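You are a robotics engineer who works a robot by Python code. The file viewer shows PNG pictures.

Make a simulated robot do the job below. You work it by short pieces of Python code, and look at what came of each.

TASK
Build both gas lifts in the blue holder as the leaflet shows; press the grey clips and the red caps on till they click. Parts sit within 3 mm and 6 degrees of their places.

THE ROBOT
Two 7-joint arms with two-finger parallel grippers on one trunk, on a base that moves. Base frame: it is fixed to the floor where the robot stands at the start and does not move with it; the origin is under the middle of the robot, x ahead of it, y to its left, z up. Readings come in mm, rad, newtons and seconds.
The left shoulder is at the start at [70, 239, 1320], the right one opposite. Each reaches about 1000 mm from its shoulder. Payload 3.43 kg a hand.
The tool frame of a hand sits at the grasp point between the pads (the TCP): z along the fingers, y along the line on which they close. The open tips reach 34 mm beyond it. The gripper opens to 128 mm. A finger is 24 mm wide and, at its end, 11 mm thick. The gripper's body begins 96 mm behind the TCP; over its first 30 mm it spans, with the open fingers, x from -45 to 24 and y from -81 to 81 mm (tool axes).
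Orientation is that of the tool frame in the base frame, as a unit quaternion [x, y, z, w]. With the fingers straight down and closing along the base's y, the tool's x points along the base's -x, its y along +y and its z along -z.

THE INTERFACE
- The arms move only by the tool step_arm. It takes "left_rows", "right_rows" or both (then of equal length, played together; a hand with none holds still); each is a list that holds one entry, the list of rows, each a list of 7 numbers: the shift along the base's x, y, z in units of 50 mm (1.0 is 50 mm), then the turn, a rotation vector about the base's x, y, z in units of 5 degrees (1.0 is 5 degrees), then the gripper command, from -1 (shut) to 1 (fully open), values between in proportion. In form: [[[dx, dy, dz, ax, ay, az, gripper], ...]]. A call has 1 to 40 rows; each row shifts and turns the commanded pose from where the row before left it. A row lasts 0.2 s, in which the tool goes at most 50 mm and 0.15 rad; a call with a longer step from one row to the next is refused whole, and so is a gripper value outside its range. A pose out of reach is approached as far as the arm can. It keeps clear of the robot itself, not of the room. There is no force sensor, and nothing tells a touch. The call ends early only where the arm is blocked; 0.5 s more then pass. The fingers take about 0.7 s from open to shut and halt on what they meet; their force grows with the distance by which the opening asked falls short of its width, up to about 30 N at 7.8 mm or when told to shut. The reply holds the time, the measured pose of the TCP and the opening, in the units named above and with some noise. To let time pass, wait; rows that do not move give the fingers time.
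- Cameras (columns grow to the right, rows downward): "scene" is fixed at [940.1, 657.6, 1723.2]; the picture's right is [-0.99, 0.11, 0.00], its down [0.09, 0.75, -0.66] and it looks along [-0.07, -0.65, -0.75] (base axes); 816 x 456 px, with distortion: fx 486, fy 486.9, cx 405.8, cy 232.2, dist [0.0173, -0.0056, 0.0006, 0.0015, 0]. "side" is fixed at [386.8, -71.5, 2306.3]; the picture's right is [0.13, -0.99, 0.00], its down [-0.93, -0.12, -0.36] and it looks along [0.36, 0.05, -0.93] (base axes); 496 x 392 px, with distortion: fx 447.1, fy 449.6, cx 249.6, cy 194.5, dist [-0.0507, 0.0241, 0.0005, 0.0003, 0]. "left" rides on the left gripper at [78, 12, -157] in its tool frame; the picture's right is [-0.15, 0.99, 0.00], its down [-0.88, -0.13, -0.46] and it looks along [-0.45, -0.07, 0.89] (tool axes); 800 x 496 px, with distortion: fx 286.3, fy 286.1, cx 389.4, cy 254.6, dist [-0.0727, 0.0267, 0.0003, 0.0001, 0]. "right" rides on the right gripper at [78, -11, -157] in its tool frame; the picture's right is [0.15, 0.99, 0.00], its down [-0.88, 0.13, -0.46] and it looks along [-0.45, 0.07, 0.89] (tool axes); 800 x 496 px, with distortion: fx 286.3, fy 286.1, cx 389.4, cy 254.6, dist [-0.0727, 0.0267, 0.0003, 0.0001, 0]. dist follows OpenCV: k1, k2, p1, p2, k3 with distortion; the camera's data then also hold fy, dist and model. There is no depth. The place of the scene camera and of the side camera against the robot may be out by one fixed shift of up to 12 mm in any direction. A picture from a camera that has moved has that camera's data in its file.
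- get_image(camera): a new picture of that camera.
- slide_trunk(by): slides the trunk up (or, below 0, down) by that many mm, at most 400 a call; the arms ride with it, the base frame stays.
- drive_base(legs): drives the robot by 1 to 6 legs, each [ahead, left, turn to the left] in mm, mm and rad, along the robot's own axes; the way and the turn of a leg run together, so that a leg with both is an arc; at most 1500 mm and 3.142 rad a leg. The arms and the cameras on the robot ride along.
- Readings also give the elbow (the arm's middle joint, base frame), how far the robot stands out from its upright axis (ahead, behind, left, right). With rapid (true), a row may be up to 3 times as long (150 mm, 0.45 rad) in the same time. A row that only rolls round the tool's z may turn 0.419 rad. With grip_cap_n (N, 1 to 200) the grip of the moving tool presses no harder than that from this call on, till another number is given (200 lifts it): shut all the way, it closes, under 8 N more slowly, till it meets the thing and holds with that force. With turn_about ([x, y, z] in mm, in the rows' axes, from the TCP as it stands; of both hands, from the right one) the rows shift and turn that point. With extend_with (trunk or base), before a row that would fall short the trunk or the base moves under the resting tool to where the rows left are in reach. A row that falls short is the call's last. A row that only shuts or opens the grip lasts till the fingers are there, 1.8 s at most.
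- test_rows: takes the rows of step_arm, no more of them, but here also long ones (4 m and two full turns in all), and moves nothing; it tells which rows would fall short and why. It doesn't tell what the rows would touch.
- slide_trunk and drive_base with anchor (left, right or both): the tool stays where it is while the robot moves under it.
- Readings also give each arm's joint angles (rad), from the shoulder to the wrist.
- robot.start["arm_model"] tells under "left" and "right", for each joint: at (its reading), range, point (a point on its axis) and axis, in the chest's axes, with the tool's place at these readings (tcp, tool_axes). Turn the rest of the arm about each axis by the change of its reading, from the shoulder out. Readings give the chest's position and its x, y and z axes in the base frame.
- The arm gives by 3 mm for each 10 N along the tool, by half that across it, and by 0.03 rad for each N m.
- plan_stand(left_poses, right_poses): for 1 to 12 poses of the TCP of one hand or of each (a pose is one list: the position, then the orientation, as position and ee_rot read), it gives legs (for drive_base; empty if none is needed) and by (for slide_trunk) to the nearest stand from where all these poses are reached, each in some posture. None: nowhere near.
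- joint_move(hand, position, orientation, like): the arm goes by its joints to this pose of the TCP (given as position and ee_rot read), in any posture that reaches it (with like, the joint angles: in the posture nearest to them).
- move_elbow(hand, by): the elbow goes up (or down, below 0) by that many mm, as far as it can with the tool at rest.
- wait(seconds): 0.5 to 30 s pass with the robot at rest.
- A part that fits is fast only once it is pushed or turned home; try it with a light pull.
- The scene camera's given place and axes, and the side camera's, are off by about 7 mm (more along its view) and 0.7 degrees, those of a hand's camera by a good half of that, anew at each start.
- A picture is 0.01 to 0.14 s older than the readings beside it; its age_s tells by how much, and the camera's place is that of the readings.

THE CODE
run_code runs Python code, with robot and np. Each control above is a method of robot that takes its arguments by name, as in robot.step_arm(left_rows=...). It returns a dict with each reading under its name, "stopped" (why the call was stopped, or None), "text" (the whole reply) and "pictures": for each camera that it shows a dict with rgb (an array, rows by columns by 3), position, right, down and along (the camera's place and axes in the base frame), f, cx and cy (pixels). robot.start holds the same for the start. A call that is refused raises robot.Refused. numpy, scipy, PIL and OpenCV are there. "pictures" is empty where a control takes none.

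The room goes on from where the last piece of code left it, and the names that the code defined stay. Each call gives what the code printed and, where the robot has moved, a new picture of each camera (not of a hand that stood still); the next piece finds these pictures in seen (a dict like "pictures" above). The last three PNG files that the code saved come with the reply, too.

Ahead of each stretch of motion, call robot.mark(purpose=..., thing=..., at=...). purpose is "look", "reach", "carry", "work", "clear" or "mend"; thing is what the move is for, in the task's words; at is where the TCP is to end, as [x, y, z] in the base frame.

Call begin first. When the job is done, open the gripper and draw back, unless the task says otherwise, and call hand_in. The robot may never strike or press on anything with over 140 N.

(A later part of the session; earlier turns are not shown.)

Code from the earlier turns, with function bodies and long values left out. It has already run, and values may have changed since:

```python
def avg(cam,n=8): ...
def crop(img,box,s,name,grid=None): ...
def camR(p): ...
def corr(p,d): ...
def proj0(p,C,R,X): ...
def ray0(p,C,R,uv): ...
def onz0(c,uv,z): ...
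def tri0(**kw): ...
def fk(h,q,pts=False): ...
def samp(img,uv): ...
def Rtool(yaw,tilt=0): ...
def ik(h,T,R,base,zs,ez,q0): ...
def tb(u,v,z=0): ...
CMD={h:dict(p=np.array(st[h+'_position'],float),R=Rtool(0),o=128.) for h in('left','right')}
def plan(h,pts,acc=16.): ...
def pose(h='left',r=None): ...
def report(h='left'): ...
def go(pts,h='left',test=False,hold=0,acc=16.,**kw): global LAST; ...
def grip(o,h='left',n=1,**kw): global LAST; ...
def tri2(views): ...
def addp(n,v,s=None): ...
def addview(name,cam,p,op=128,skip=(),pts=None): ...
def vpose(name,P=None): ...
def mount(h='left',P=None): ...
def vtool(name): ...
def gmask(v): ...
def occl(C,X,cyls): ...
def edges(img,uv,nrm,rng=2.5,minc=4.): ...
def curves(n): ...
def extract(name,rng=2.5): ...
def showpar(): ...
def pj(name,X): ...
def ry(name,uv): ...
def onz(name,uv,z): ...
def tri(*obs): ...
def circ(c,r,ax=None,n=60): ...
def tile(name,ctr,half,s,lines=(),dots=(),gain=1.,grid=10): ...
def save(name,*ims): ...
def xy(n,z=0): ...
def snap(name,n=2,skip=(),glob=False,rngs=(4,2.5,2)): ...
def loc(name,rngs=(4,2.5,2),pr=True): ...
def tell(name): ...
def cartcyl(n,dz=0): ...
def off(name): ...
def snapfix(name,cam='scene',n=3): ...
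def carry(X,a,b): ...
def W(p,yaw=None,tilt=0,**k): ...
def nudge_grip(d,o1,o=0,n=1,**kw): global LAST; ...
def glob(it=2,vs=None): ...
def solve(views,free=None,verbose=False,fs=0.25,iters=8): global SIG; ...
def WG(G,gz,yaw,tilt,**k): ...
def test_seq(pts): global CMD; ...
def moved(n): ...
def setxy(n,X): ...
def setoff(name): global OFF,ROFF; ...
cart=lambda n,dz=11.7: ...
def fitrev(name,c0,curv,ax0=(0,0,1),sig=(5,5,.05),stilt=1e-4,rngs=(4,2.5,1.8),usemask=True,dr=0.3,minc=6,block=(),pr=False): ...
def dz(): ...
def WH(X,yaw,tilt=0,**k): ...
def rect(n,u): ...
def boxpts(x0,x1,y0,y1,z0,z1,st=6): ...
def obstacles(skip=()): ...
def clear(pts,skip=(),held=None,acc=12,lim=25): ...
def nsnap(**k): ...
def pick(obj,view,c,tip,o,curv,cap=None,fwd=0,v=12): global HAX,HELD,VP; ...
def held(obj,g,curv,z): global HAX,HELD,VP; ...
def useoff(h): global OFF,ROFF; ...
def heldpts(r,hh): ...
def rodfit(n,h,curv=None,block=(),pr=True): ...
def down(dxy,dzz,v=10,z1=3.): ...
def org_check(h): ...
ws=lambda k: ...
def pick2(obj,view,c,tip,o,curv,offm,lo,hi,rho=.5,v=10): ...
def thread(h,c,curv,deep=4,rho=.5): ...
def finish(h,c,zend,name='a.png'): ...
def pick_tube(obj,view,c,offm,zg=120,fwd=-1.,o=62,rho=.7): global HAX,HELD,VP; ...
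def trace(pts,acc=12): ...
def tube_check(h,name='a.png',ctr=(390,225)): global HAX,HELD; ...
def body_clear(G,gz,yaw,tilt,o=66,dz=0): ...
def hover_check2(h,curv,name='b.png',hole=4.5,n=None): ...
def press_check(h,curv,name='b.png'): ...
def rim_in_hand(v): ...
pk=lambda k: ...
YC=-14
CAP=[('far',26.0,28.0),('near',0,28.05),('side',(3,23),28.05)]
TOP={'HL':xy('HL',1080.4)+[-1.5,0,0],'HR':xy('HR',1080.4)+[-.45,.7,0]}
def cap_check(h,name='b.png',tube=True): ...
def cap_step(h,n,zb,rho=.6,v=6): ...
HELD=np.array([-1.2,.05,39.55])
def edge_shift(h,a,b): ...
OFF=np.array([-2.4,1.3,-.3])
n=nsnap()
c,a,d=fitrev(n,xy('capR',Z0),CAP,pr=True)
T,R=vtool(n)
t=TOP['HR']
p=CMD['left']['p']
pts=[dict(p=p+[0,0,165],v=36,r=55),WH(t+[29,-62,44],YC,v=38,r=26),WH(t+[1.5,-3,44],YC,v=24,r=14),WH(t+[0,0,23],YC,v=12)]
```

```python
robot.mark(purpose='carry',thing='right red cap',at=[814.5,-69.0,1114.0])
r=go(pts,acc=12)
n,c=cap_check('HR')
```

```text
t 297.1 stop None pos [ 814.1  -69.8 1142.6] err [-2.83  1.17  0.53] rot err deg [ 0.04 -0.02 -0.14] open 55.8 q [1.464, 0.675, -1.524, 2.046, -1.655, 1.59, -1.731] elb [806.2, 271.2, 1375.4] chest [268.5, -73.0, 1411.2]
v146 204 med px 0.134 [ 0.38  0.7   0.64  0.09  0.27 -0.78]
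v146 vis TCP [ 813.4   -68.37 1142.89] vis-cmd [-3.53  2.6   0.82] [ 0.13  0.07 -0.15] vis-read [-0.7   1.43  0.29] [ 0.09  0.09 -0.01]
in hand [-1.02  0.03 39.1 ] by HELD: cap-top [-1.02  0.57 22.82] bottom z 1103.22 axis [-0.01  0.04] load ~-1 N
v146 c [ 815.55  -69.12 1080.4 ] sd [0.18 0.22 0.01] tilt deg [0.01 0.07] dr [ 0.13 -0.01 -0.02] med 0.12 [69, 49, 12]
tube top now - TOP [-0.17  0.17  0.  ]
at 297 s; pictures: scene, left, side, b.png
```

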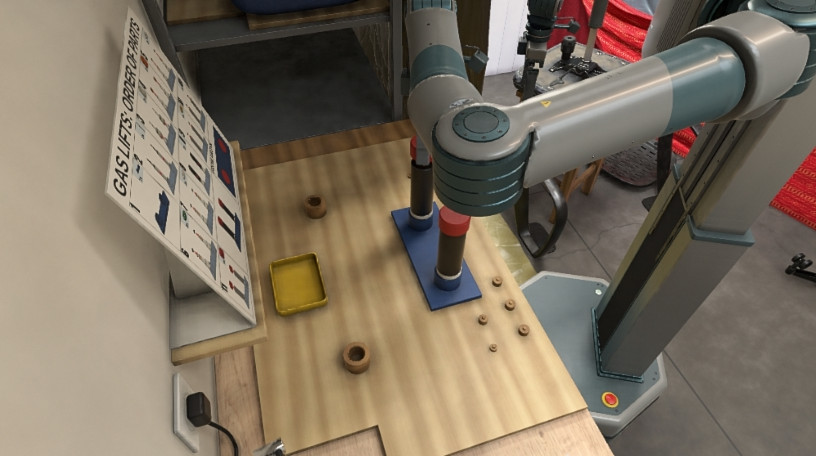

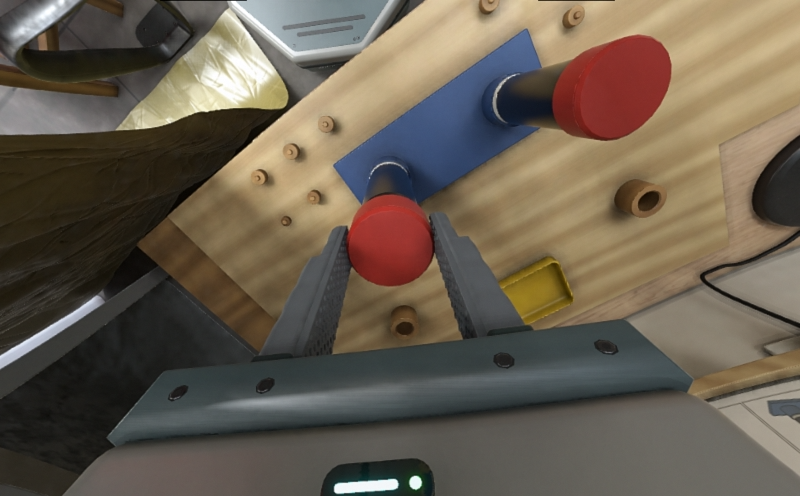

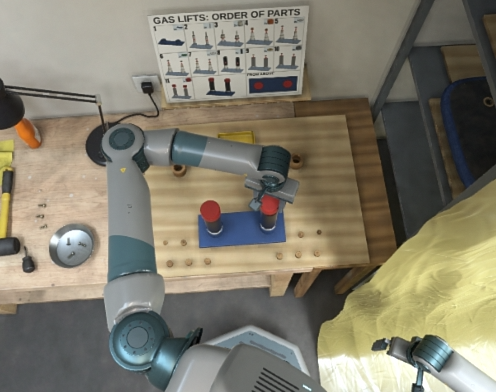

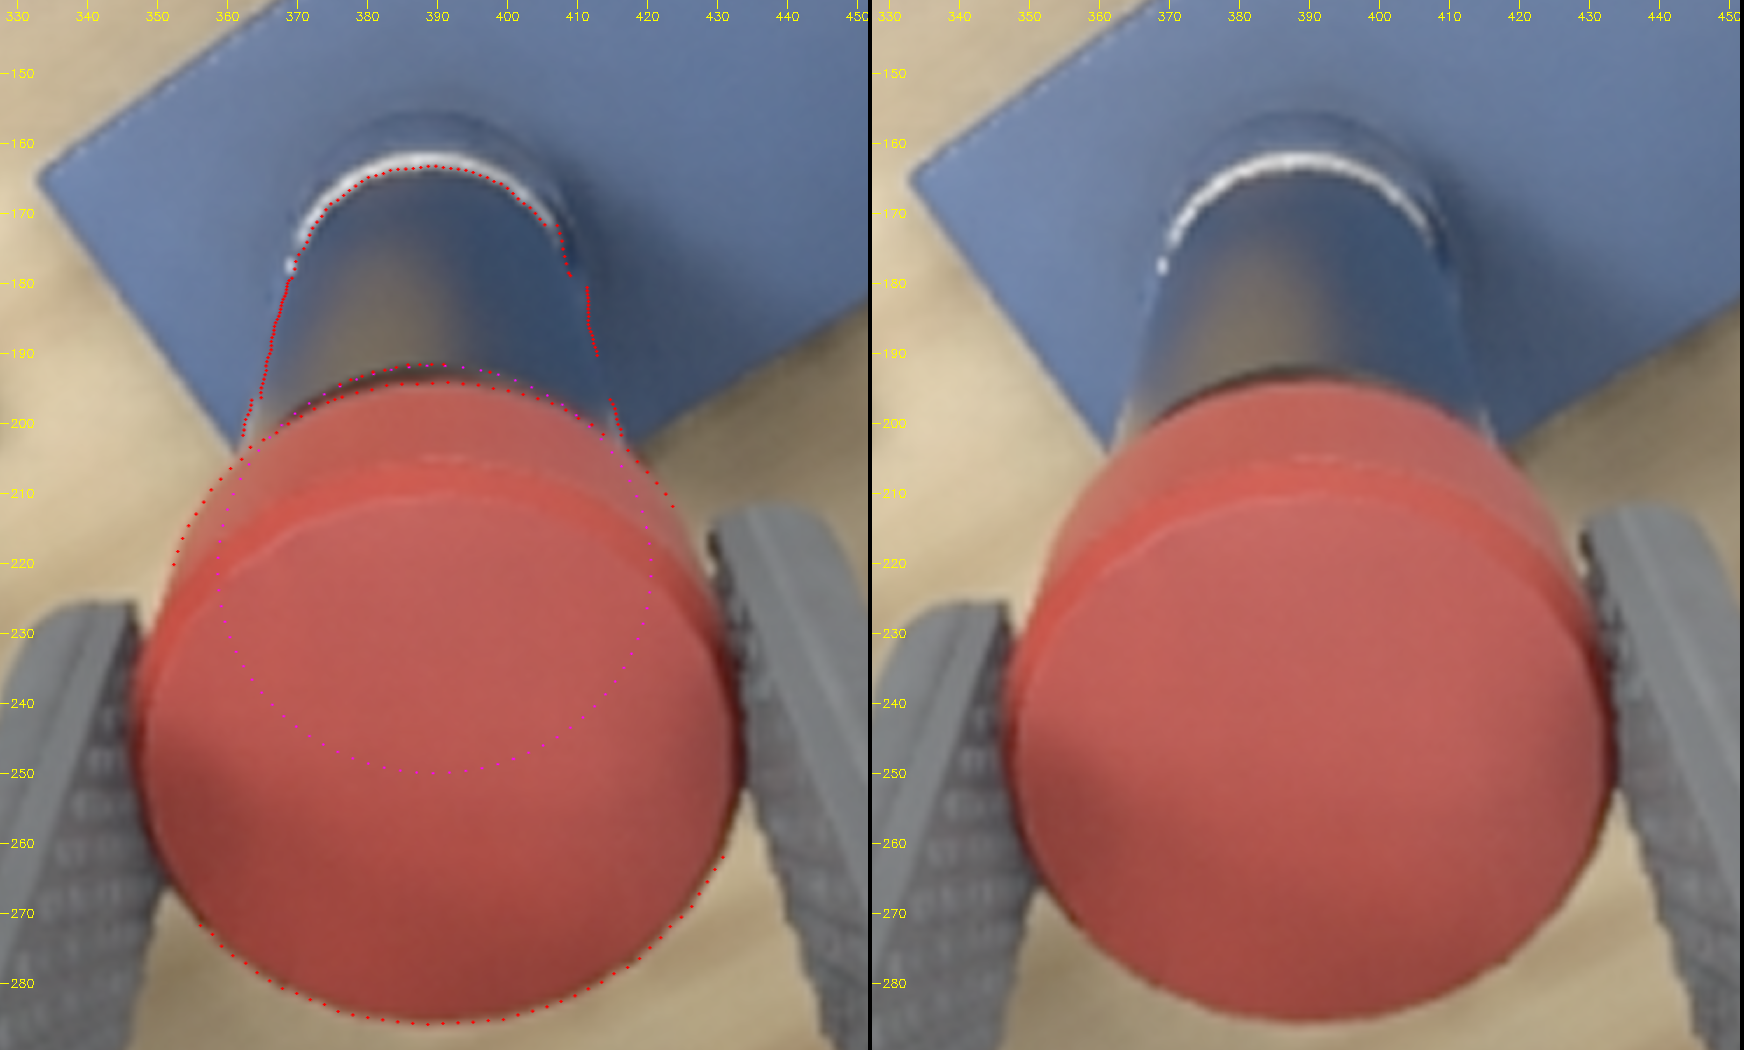

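```python
cap_step('HR',n,1083,v=8)
n,c=cap_check('HR')
```

```text
t 298.5 stop None pos [ 814.7  -71.6 1122.8] err [-2.83 -0.3   1.02] rot err deg [ 0.04 -0.02 -0.14] open 55.8 q [1.433, 0.67, -1.539, 2.032, -1.695, 1.567, -1.738] elb [804.6, 269.3, 1364.9] chest [268.6, -72.9, 1411.2]
v147 195 med px 0.130 [ 0.36  0.33  0.55  1.13  0.54 -0.05]
v147 vis TCP [ 814.89  -70.5  1122.38] vis-cmd [-2.64  0.8   0.6 ] [ 0.11  0.09 -0.14] vis-read [ 0.19  1.1  -0.42] [ 0.06  0.11 -0.  ]
in hand [-0.99  0.02 39.04] by HELD: cap-top [ 0.46 -1.58  2.31] bottom z 1082.71 axis [0.01 0.06] load ~-1 N
v147 c [ 815.5   -69.02 1080.4 ] sd [0.47 0.24 0.01] tilt deg [-0.01  0.09] dr [ 0.08 -0.05] med 0.14 [73, 47]
tube top now - TOP [-0.21  0.28  0.  ]
at 298 s; pictures: scene, left, side, b.png
```

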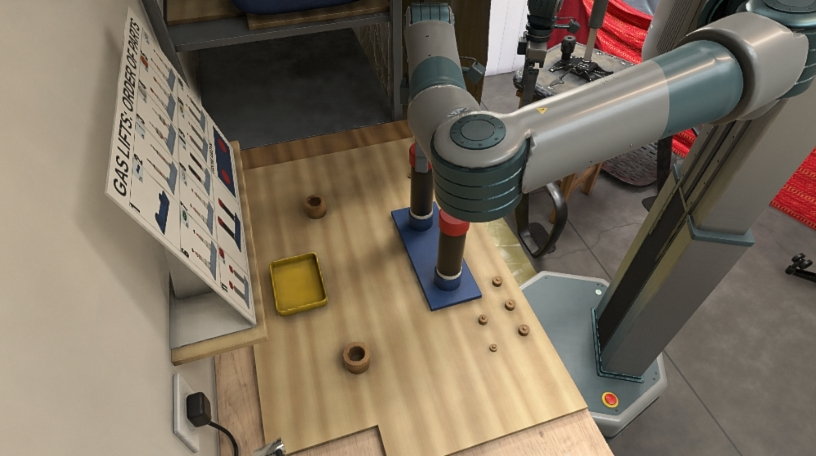

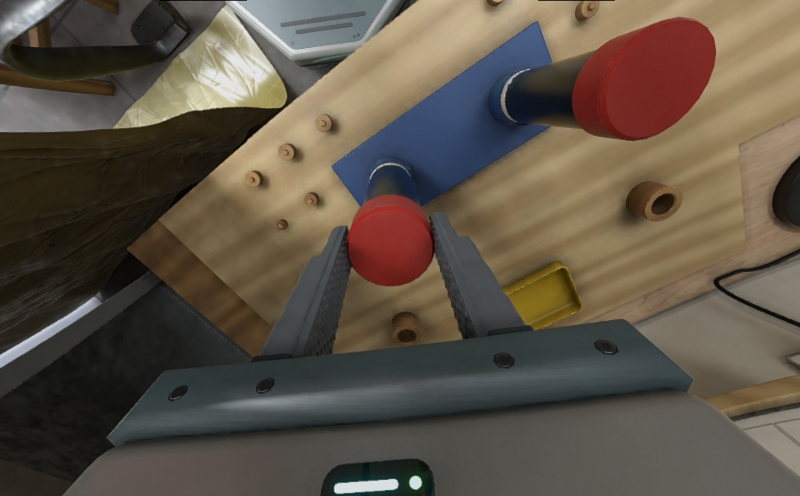

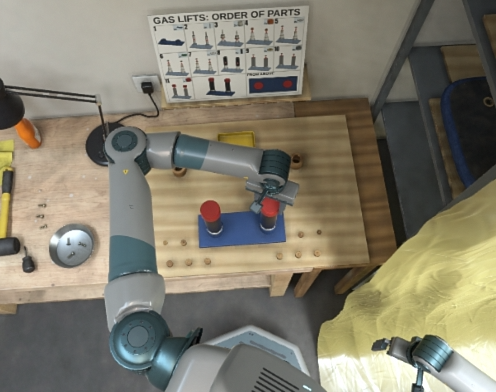

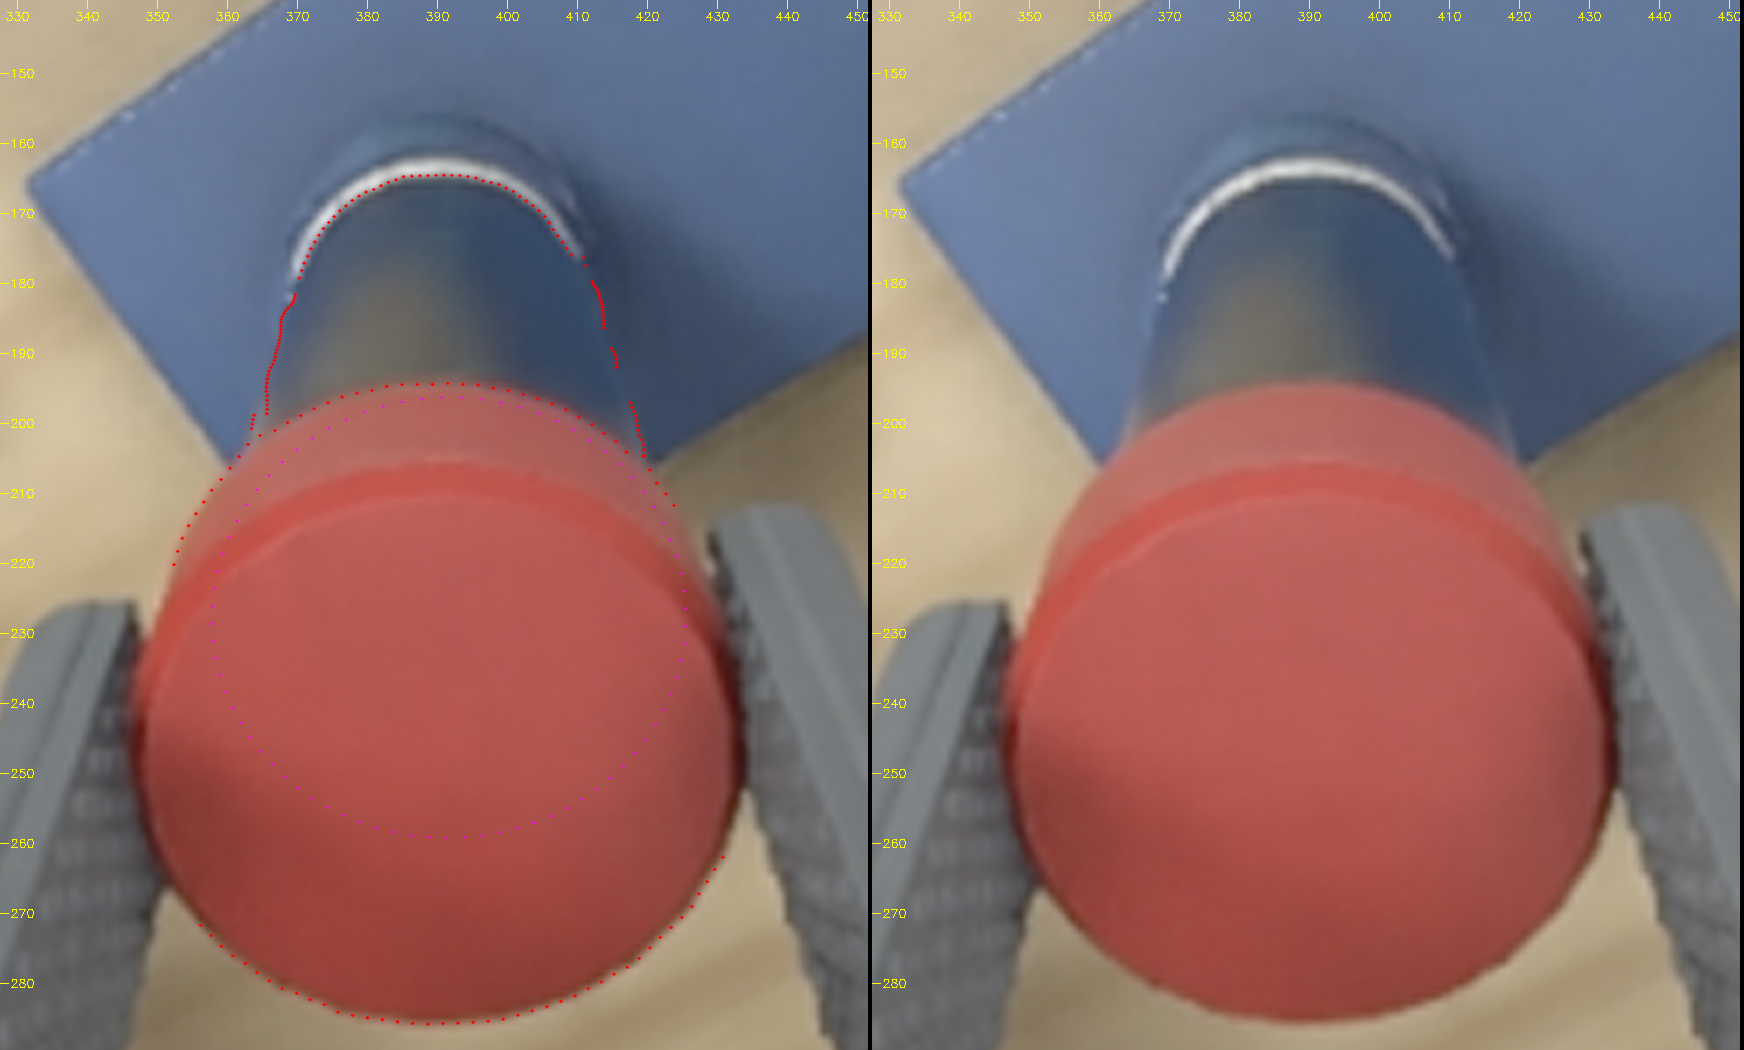

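```python
TOP['HR']=TOP['HR']+np.array([-.15,.2,0])
cap_step('HR',n,1074.5,v=3,rho=.7)
n,c=cap_check('HR')
```

```text
t 299.9 stop None pos [ 815.4  -69.3 1114.1] err [-1.48  0.58  0.65] rot err deg [ 0.06  0.09 -0.14] open 55.8 q [1.419, 0.674, -1.545, 2.028, -1.71, 1.559, -1.744] elb [802.6, 271.1, 1359.6] chest [268.3, -73.0, 1411.3]
v148 194 med px 0.110 [0.35 0.45 0.15 1.09 0.52 0.55]
v148 vis TCP [ 815.44  -68.51 1113.66] vis-cmd [-1.45  1.37  0.22] [ 0.09  0.12 -0.13] vis-read [ 0.04  0.79 -0.44] [0.03 0.03 0.01]
in hand [-0.98  0.02 39.03] by HELD: cap-top [ 1.13  0.21 -6.41] bottom z 1073.99 axis [0.04 0.08] load ~-3 N
v148 c [ 815.98  -68.62 1080.4 ] sd [0.46 0.28 0.01] tilt deg [0.12 0.25] dr [0.06 0.01] med 0.14 [68, 48]
tube top now - TOP [0.41 0.47 0.  ]
at 300 s; pictures: scene, left, side, b.png
```

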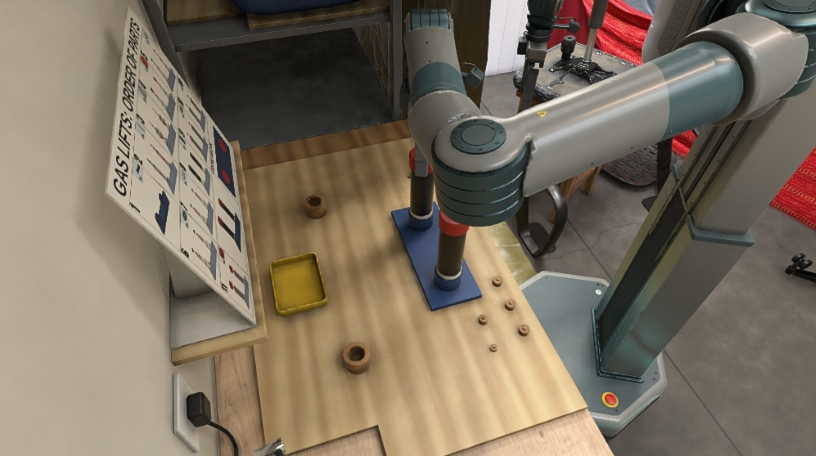

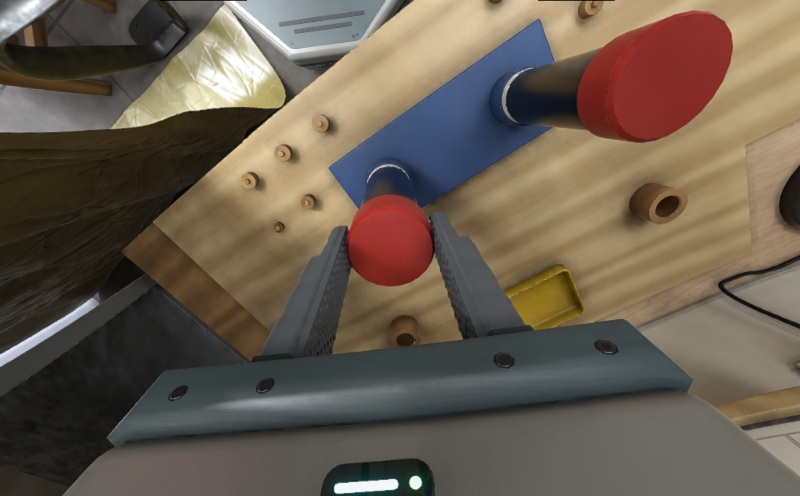

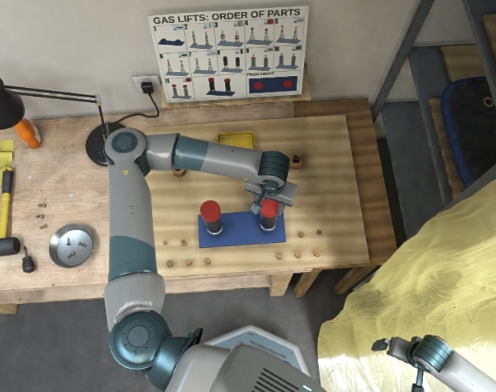

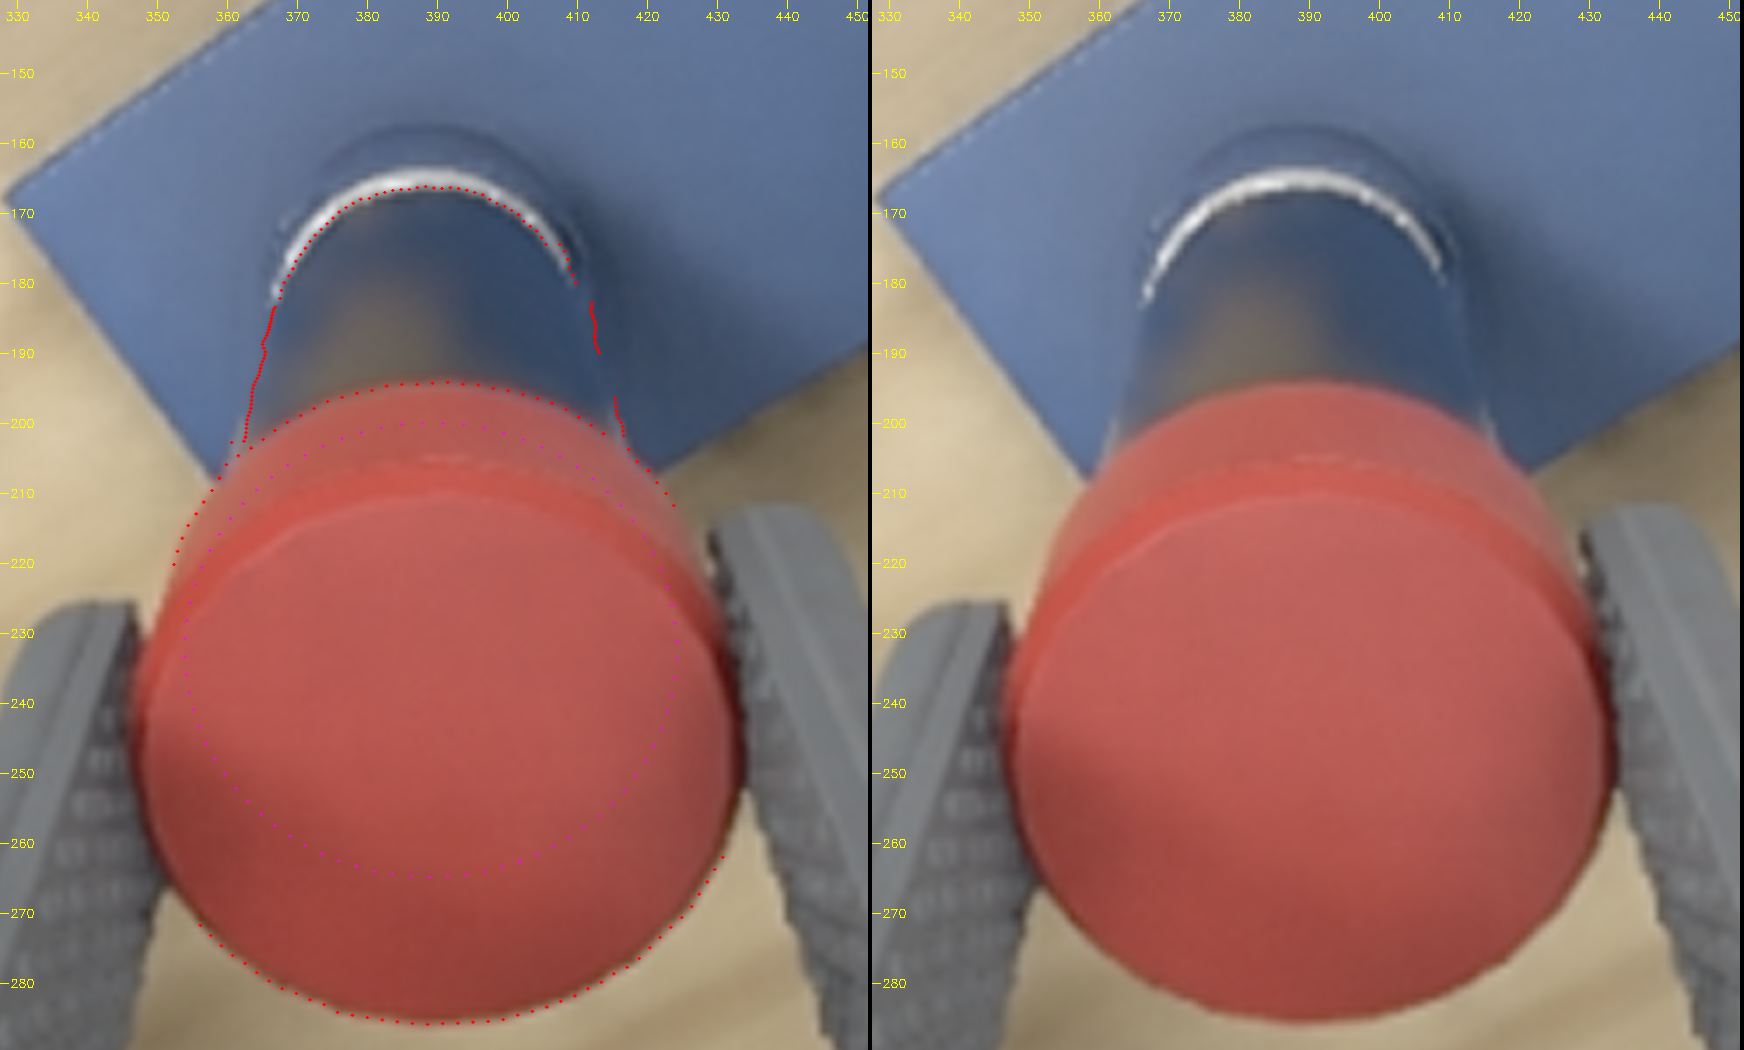

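```python
snapfix('sR0','scene',6)
robot.mark(purpose='work',thing='right red cap',at=[815.0,-69.3,1112.3])
p=CMD['left']['p'].copy(); P0=p.copy()
r=go([dict(p=p+[-.5,1.0,-13.2],v=4)],acc=5,hold=1)
n,c=cap_check('HR')
```

```text
t 301.2 stop None pos [ 814.6  -70.1 1112.8] err [-1.78 -1.22 12.55] rot err deg [-0.07 -0.01 -0.14] open 55.8 q [1.412, 0.675, -1.545, 2.026, -1.717, 1.553, -1.749] elb [801.7, 273.7, 1357.1] chest [263.4, -73.9, 1412.2]
v149 198 med px 0.129 [ 0.07  1.17  0.39 -0.17 -0.19 -0.45]
v149 vis TCP [ 814.51  -68.69 1112.37] vis-cmd [-1.87  0.19 12.12] [-0.03 -0.14 -0.15] vis-read [-0.09  1.41 -0.43] [ 0.04 -0.13 -0.01]
in hand [-0.95  0.04 38.98] by HELD: cap-top [ 0.39 -0.06 -7.69] bottom z 1072.71 axis [-0.22  0.2 ] load ~37 N
v149 c [ 816.04  -68.69 1080.4 ] sd [0.47 0.28 0.01] tilt deg [0.08 0.33] dr [ 0.12 -0.06] med 0.11 [73, 49]
tube top now - TOP [0.48 0.41 0.  ]
at 301 s; pictures: scene, side, b.png
```

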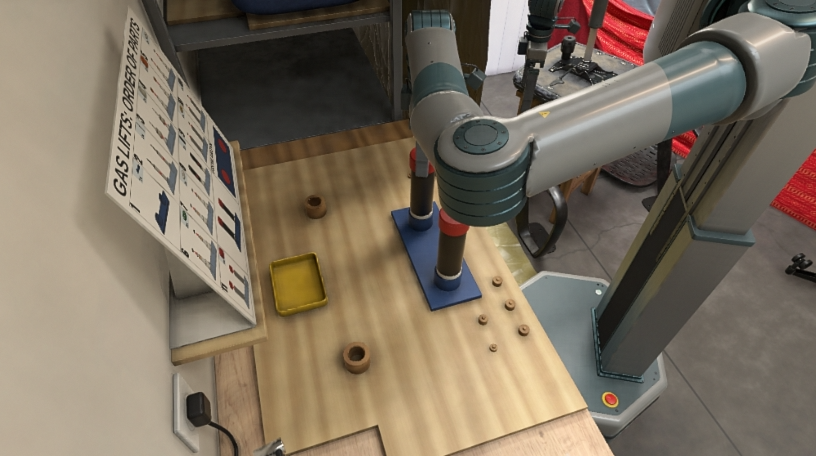

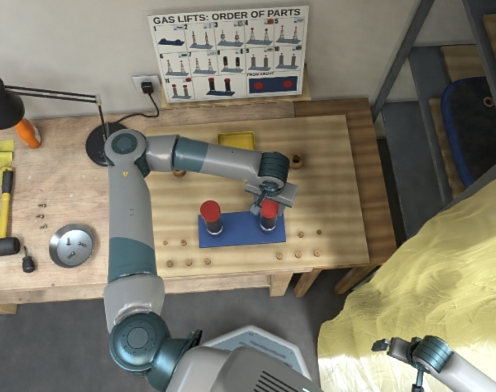

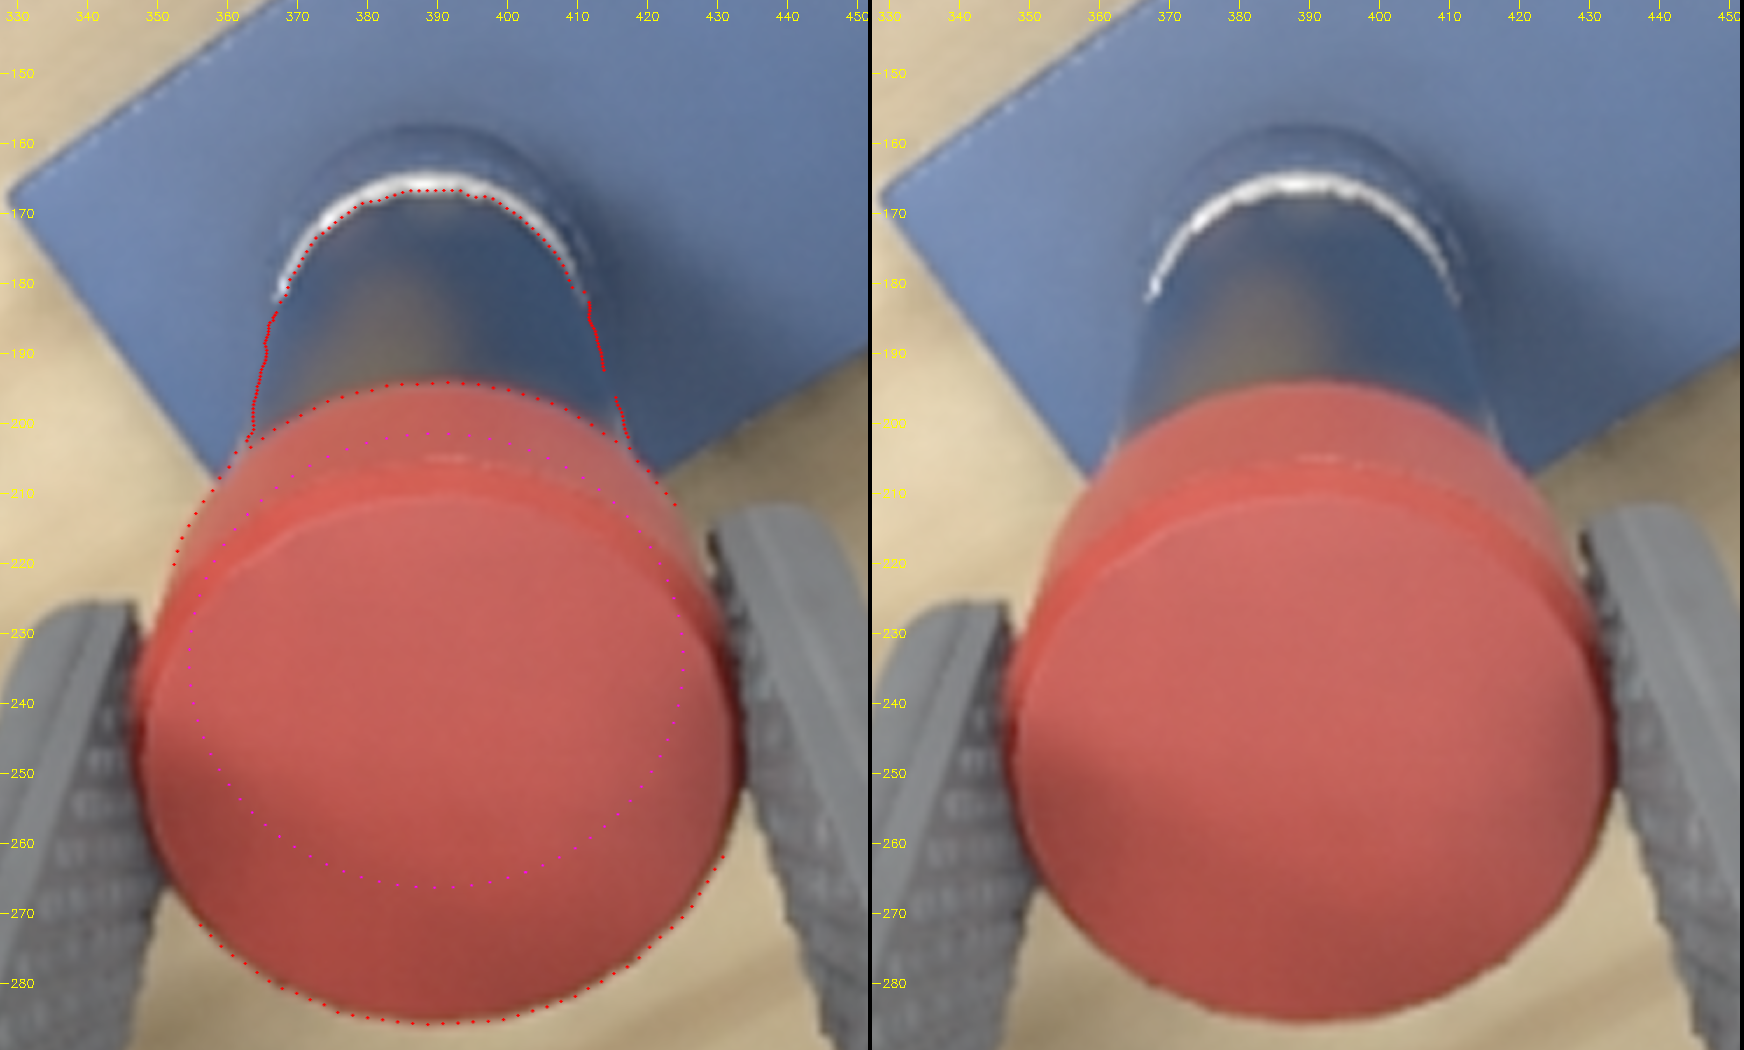

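```python
robot.mark(purpose='work',thing='right red cap (light pull)',at=[815.0,-69.3,1119.0])
p=CMD['left']['p'].copy()
r=go([dict(p=p+[0,-1.5,12],v=6,r=2),dict(p=p+[0,-1.8,21],v=3.5)],acc=5)
n,c=cap_check('HR')
snapfix('sR1','scene',6)
save('a.png',tile('sR0',(421,190),(30,55),9,gain=1.4),tile('sR1',(421,190),(30,55),9,gain=1.4))
```

```text
t 302.9 stop None pos [ 814.7  -68.4 1119.8] err [-1.68  2.28 -1.45] rot err deg [ 0.06  0.09 -0.14] open 55.8 q [1.426, 0.674, -1.538, 2.035, -1.7, 1.567, -1.74] elb [804.5, 271.5, 1362.0] chest [267.8, -72.4, 1412.0]
v150 196 med px 0.113 [ 0.08 -0.43  0.59  1.81  0.63  0.04]
v150 vis TCP [ 815.12  -68.7  1119.62] vis-cmd [-1.27  1.98 -1.62] [ 0.12  0.14 -0.16] vis-read [ 0.42 -0.3  -0.18] [ 0.06  0.05 -0.03]
in hand [-0.96  0.03 38.99] by HELD: cap-top [ 0.8   0.03 -0.45] bottom z 1079.95 axis [0.06 0.05] load ~-9 N
v150 c [ 816.31  -68.86 1080.4 ] sd [0.48 0.3  0.01] tilt deg [-0.09  0.19] dr [ 0.23 -0.04] med 0.16 [72, 49]
tube top now - TOP [0.75 0.24 0.  ]
at 303 s; pictures: scene, left, side, b.png, a.png
```

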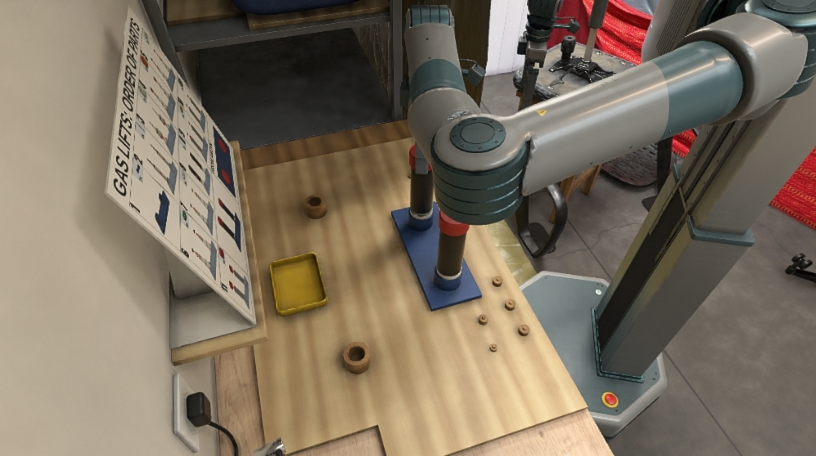

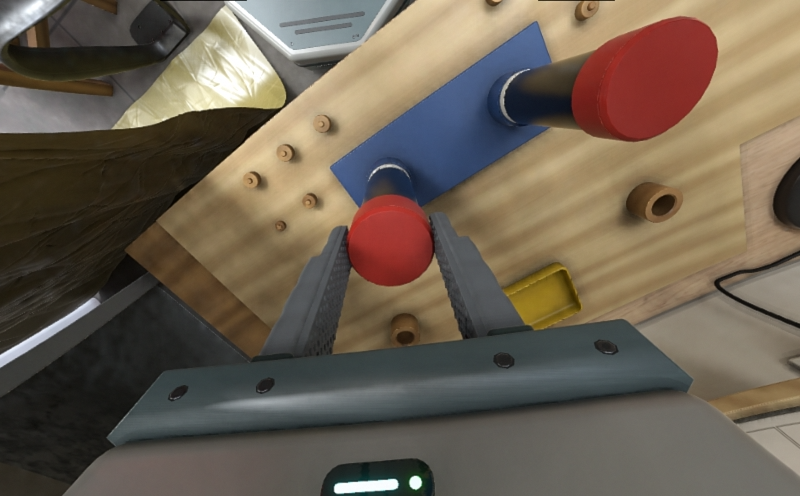

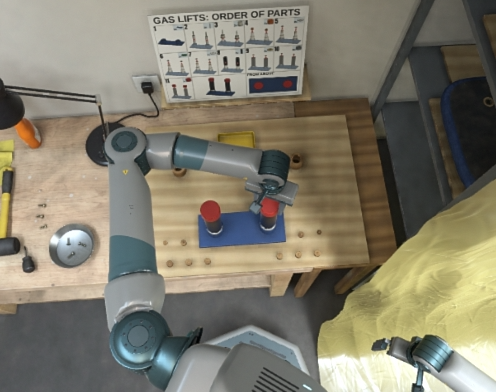

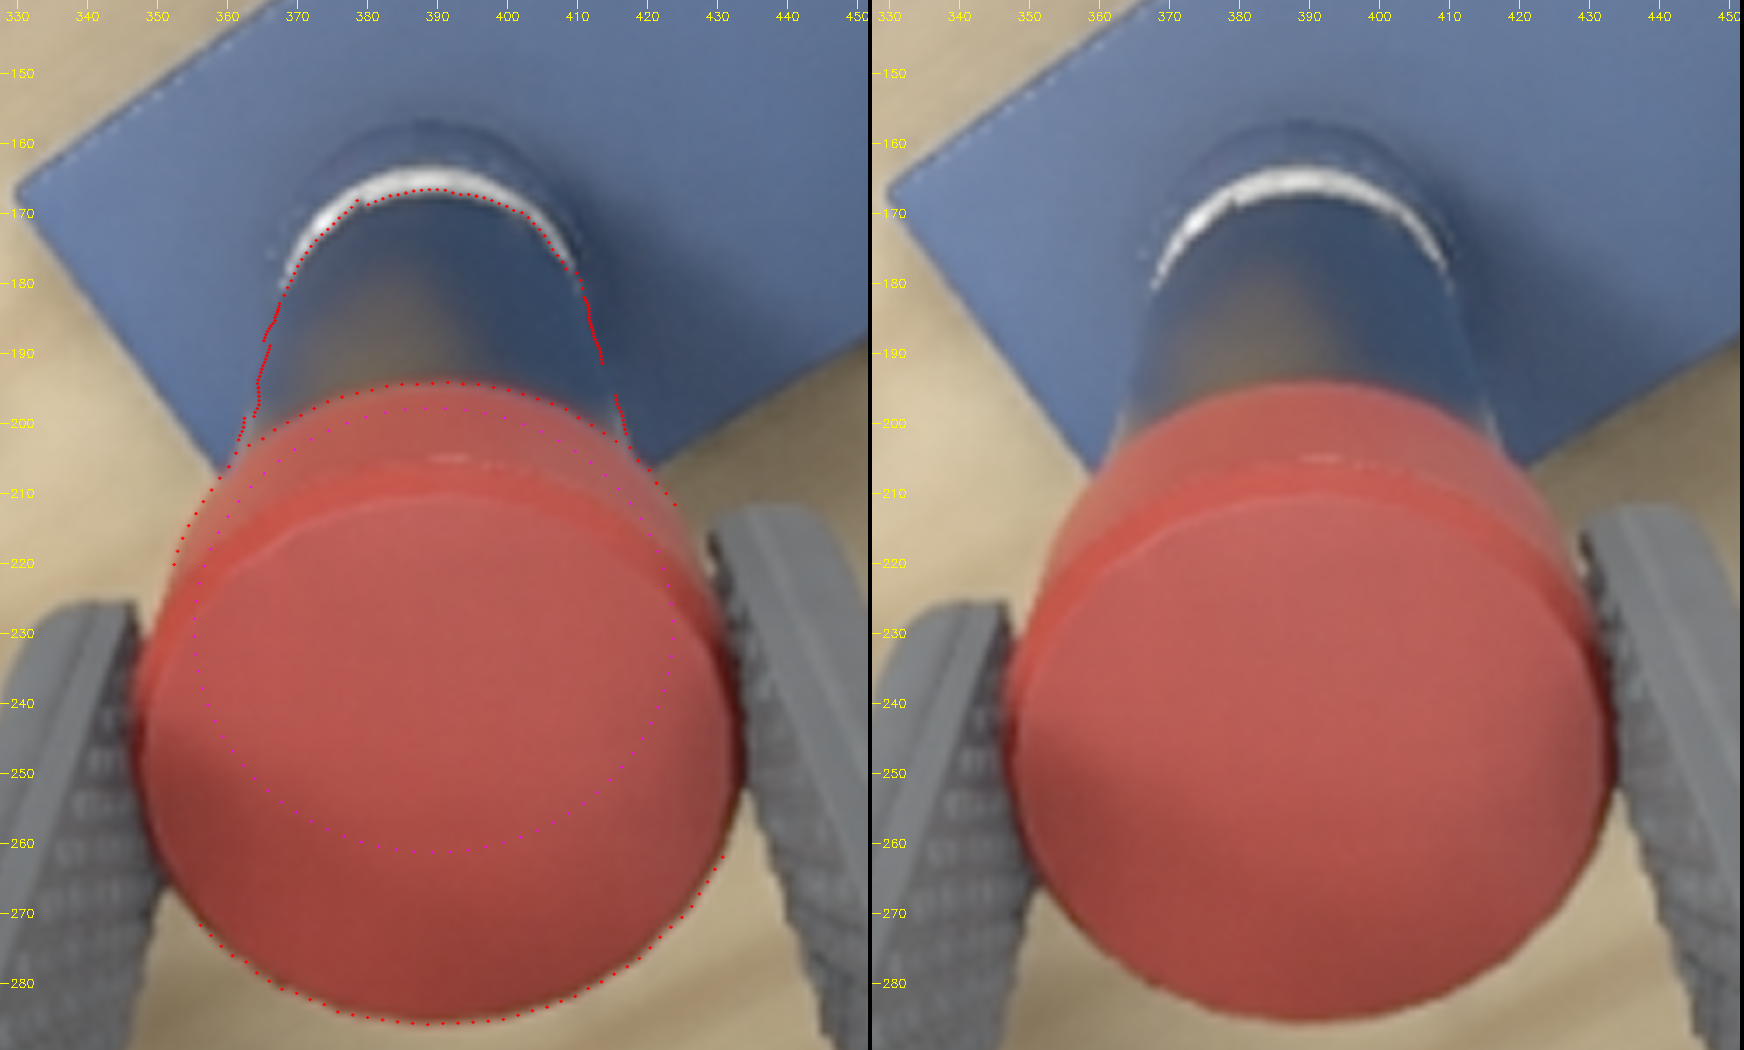

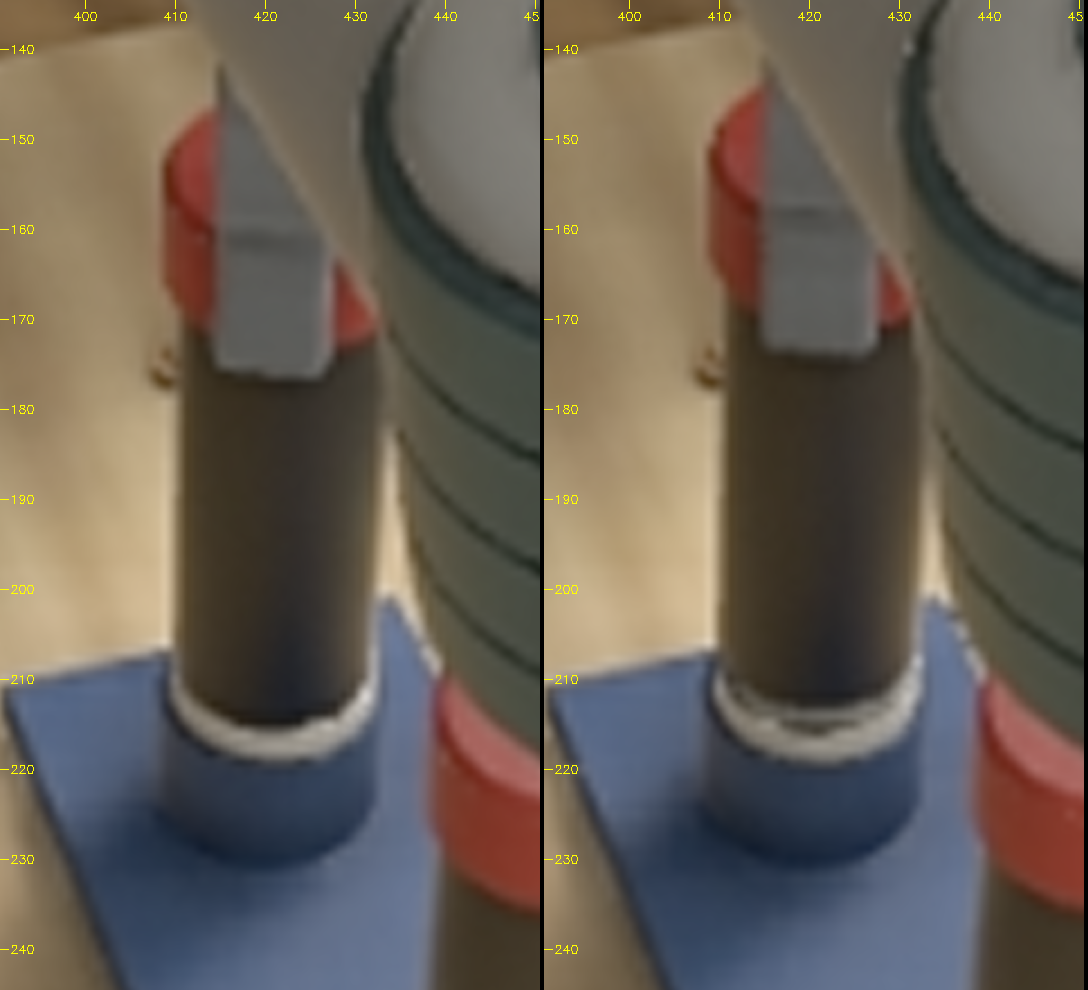

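```python
robot.mark(purpose='carry',thing='right gas lift (back into its seat)',at=[814.8,-69.5,1112.5])
p=CMD['left']['p'].copy()
r=go([dict(p=np.r_[p[0]+.2,p[1]-.2,1110.2],v=3.5)],acc=5)
n,c=cap_check('HR')
snapfix('sR2','scene',6)
save('a.png',tile('sR0',(421,190),(30,55),9,gain=1.4),tile('sR2',(421,190),(30,55),9,gain=1.4))
```

```text
t 303.8 stop None pos [ 814.6  -68.7 1113. ] err [-1.98  2.18  2.8 ] rot err deg [ 0.06  0.09 -0.14] open 55.8 q [1.414, 0.674, -1.543, 2.028, -1.714, 1.56, -1.745] elb [800.4, 271.6, 1356.7] chest [265.7, -72.7, 1412.7]
v151 194 med px 0.108 [ 0.14  0.5  -0.49  0.12 -0.4   1.27]
v151 vis TCP [ 816.07  -68.79 1112.48] vis-cmd [-0.52  2.09  2.28] [ 0.09  0.11 -0.13] vis-read [ 1.47 -0.09 -0.52] [0.04 0.01 0.01]
in hand [-0.95  0.05 38.98] by HELD: cap-top [ 1.77 -0.08 -7.59] bottom z 1072.81 axis [0.03 0.08] load ~4 N
v151 c [ 816.74  -68.77 1080.4 ] sd [0.47 0.28 0.01] tilt deg [-0.06  0.13] dr [ 0.12 -0.01] med 0.13 [72, 46]
tube top now - TOP [1.18 0.33 0.  ]
at 304 s; pictures: scene, left, side, b.png, a.png
```

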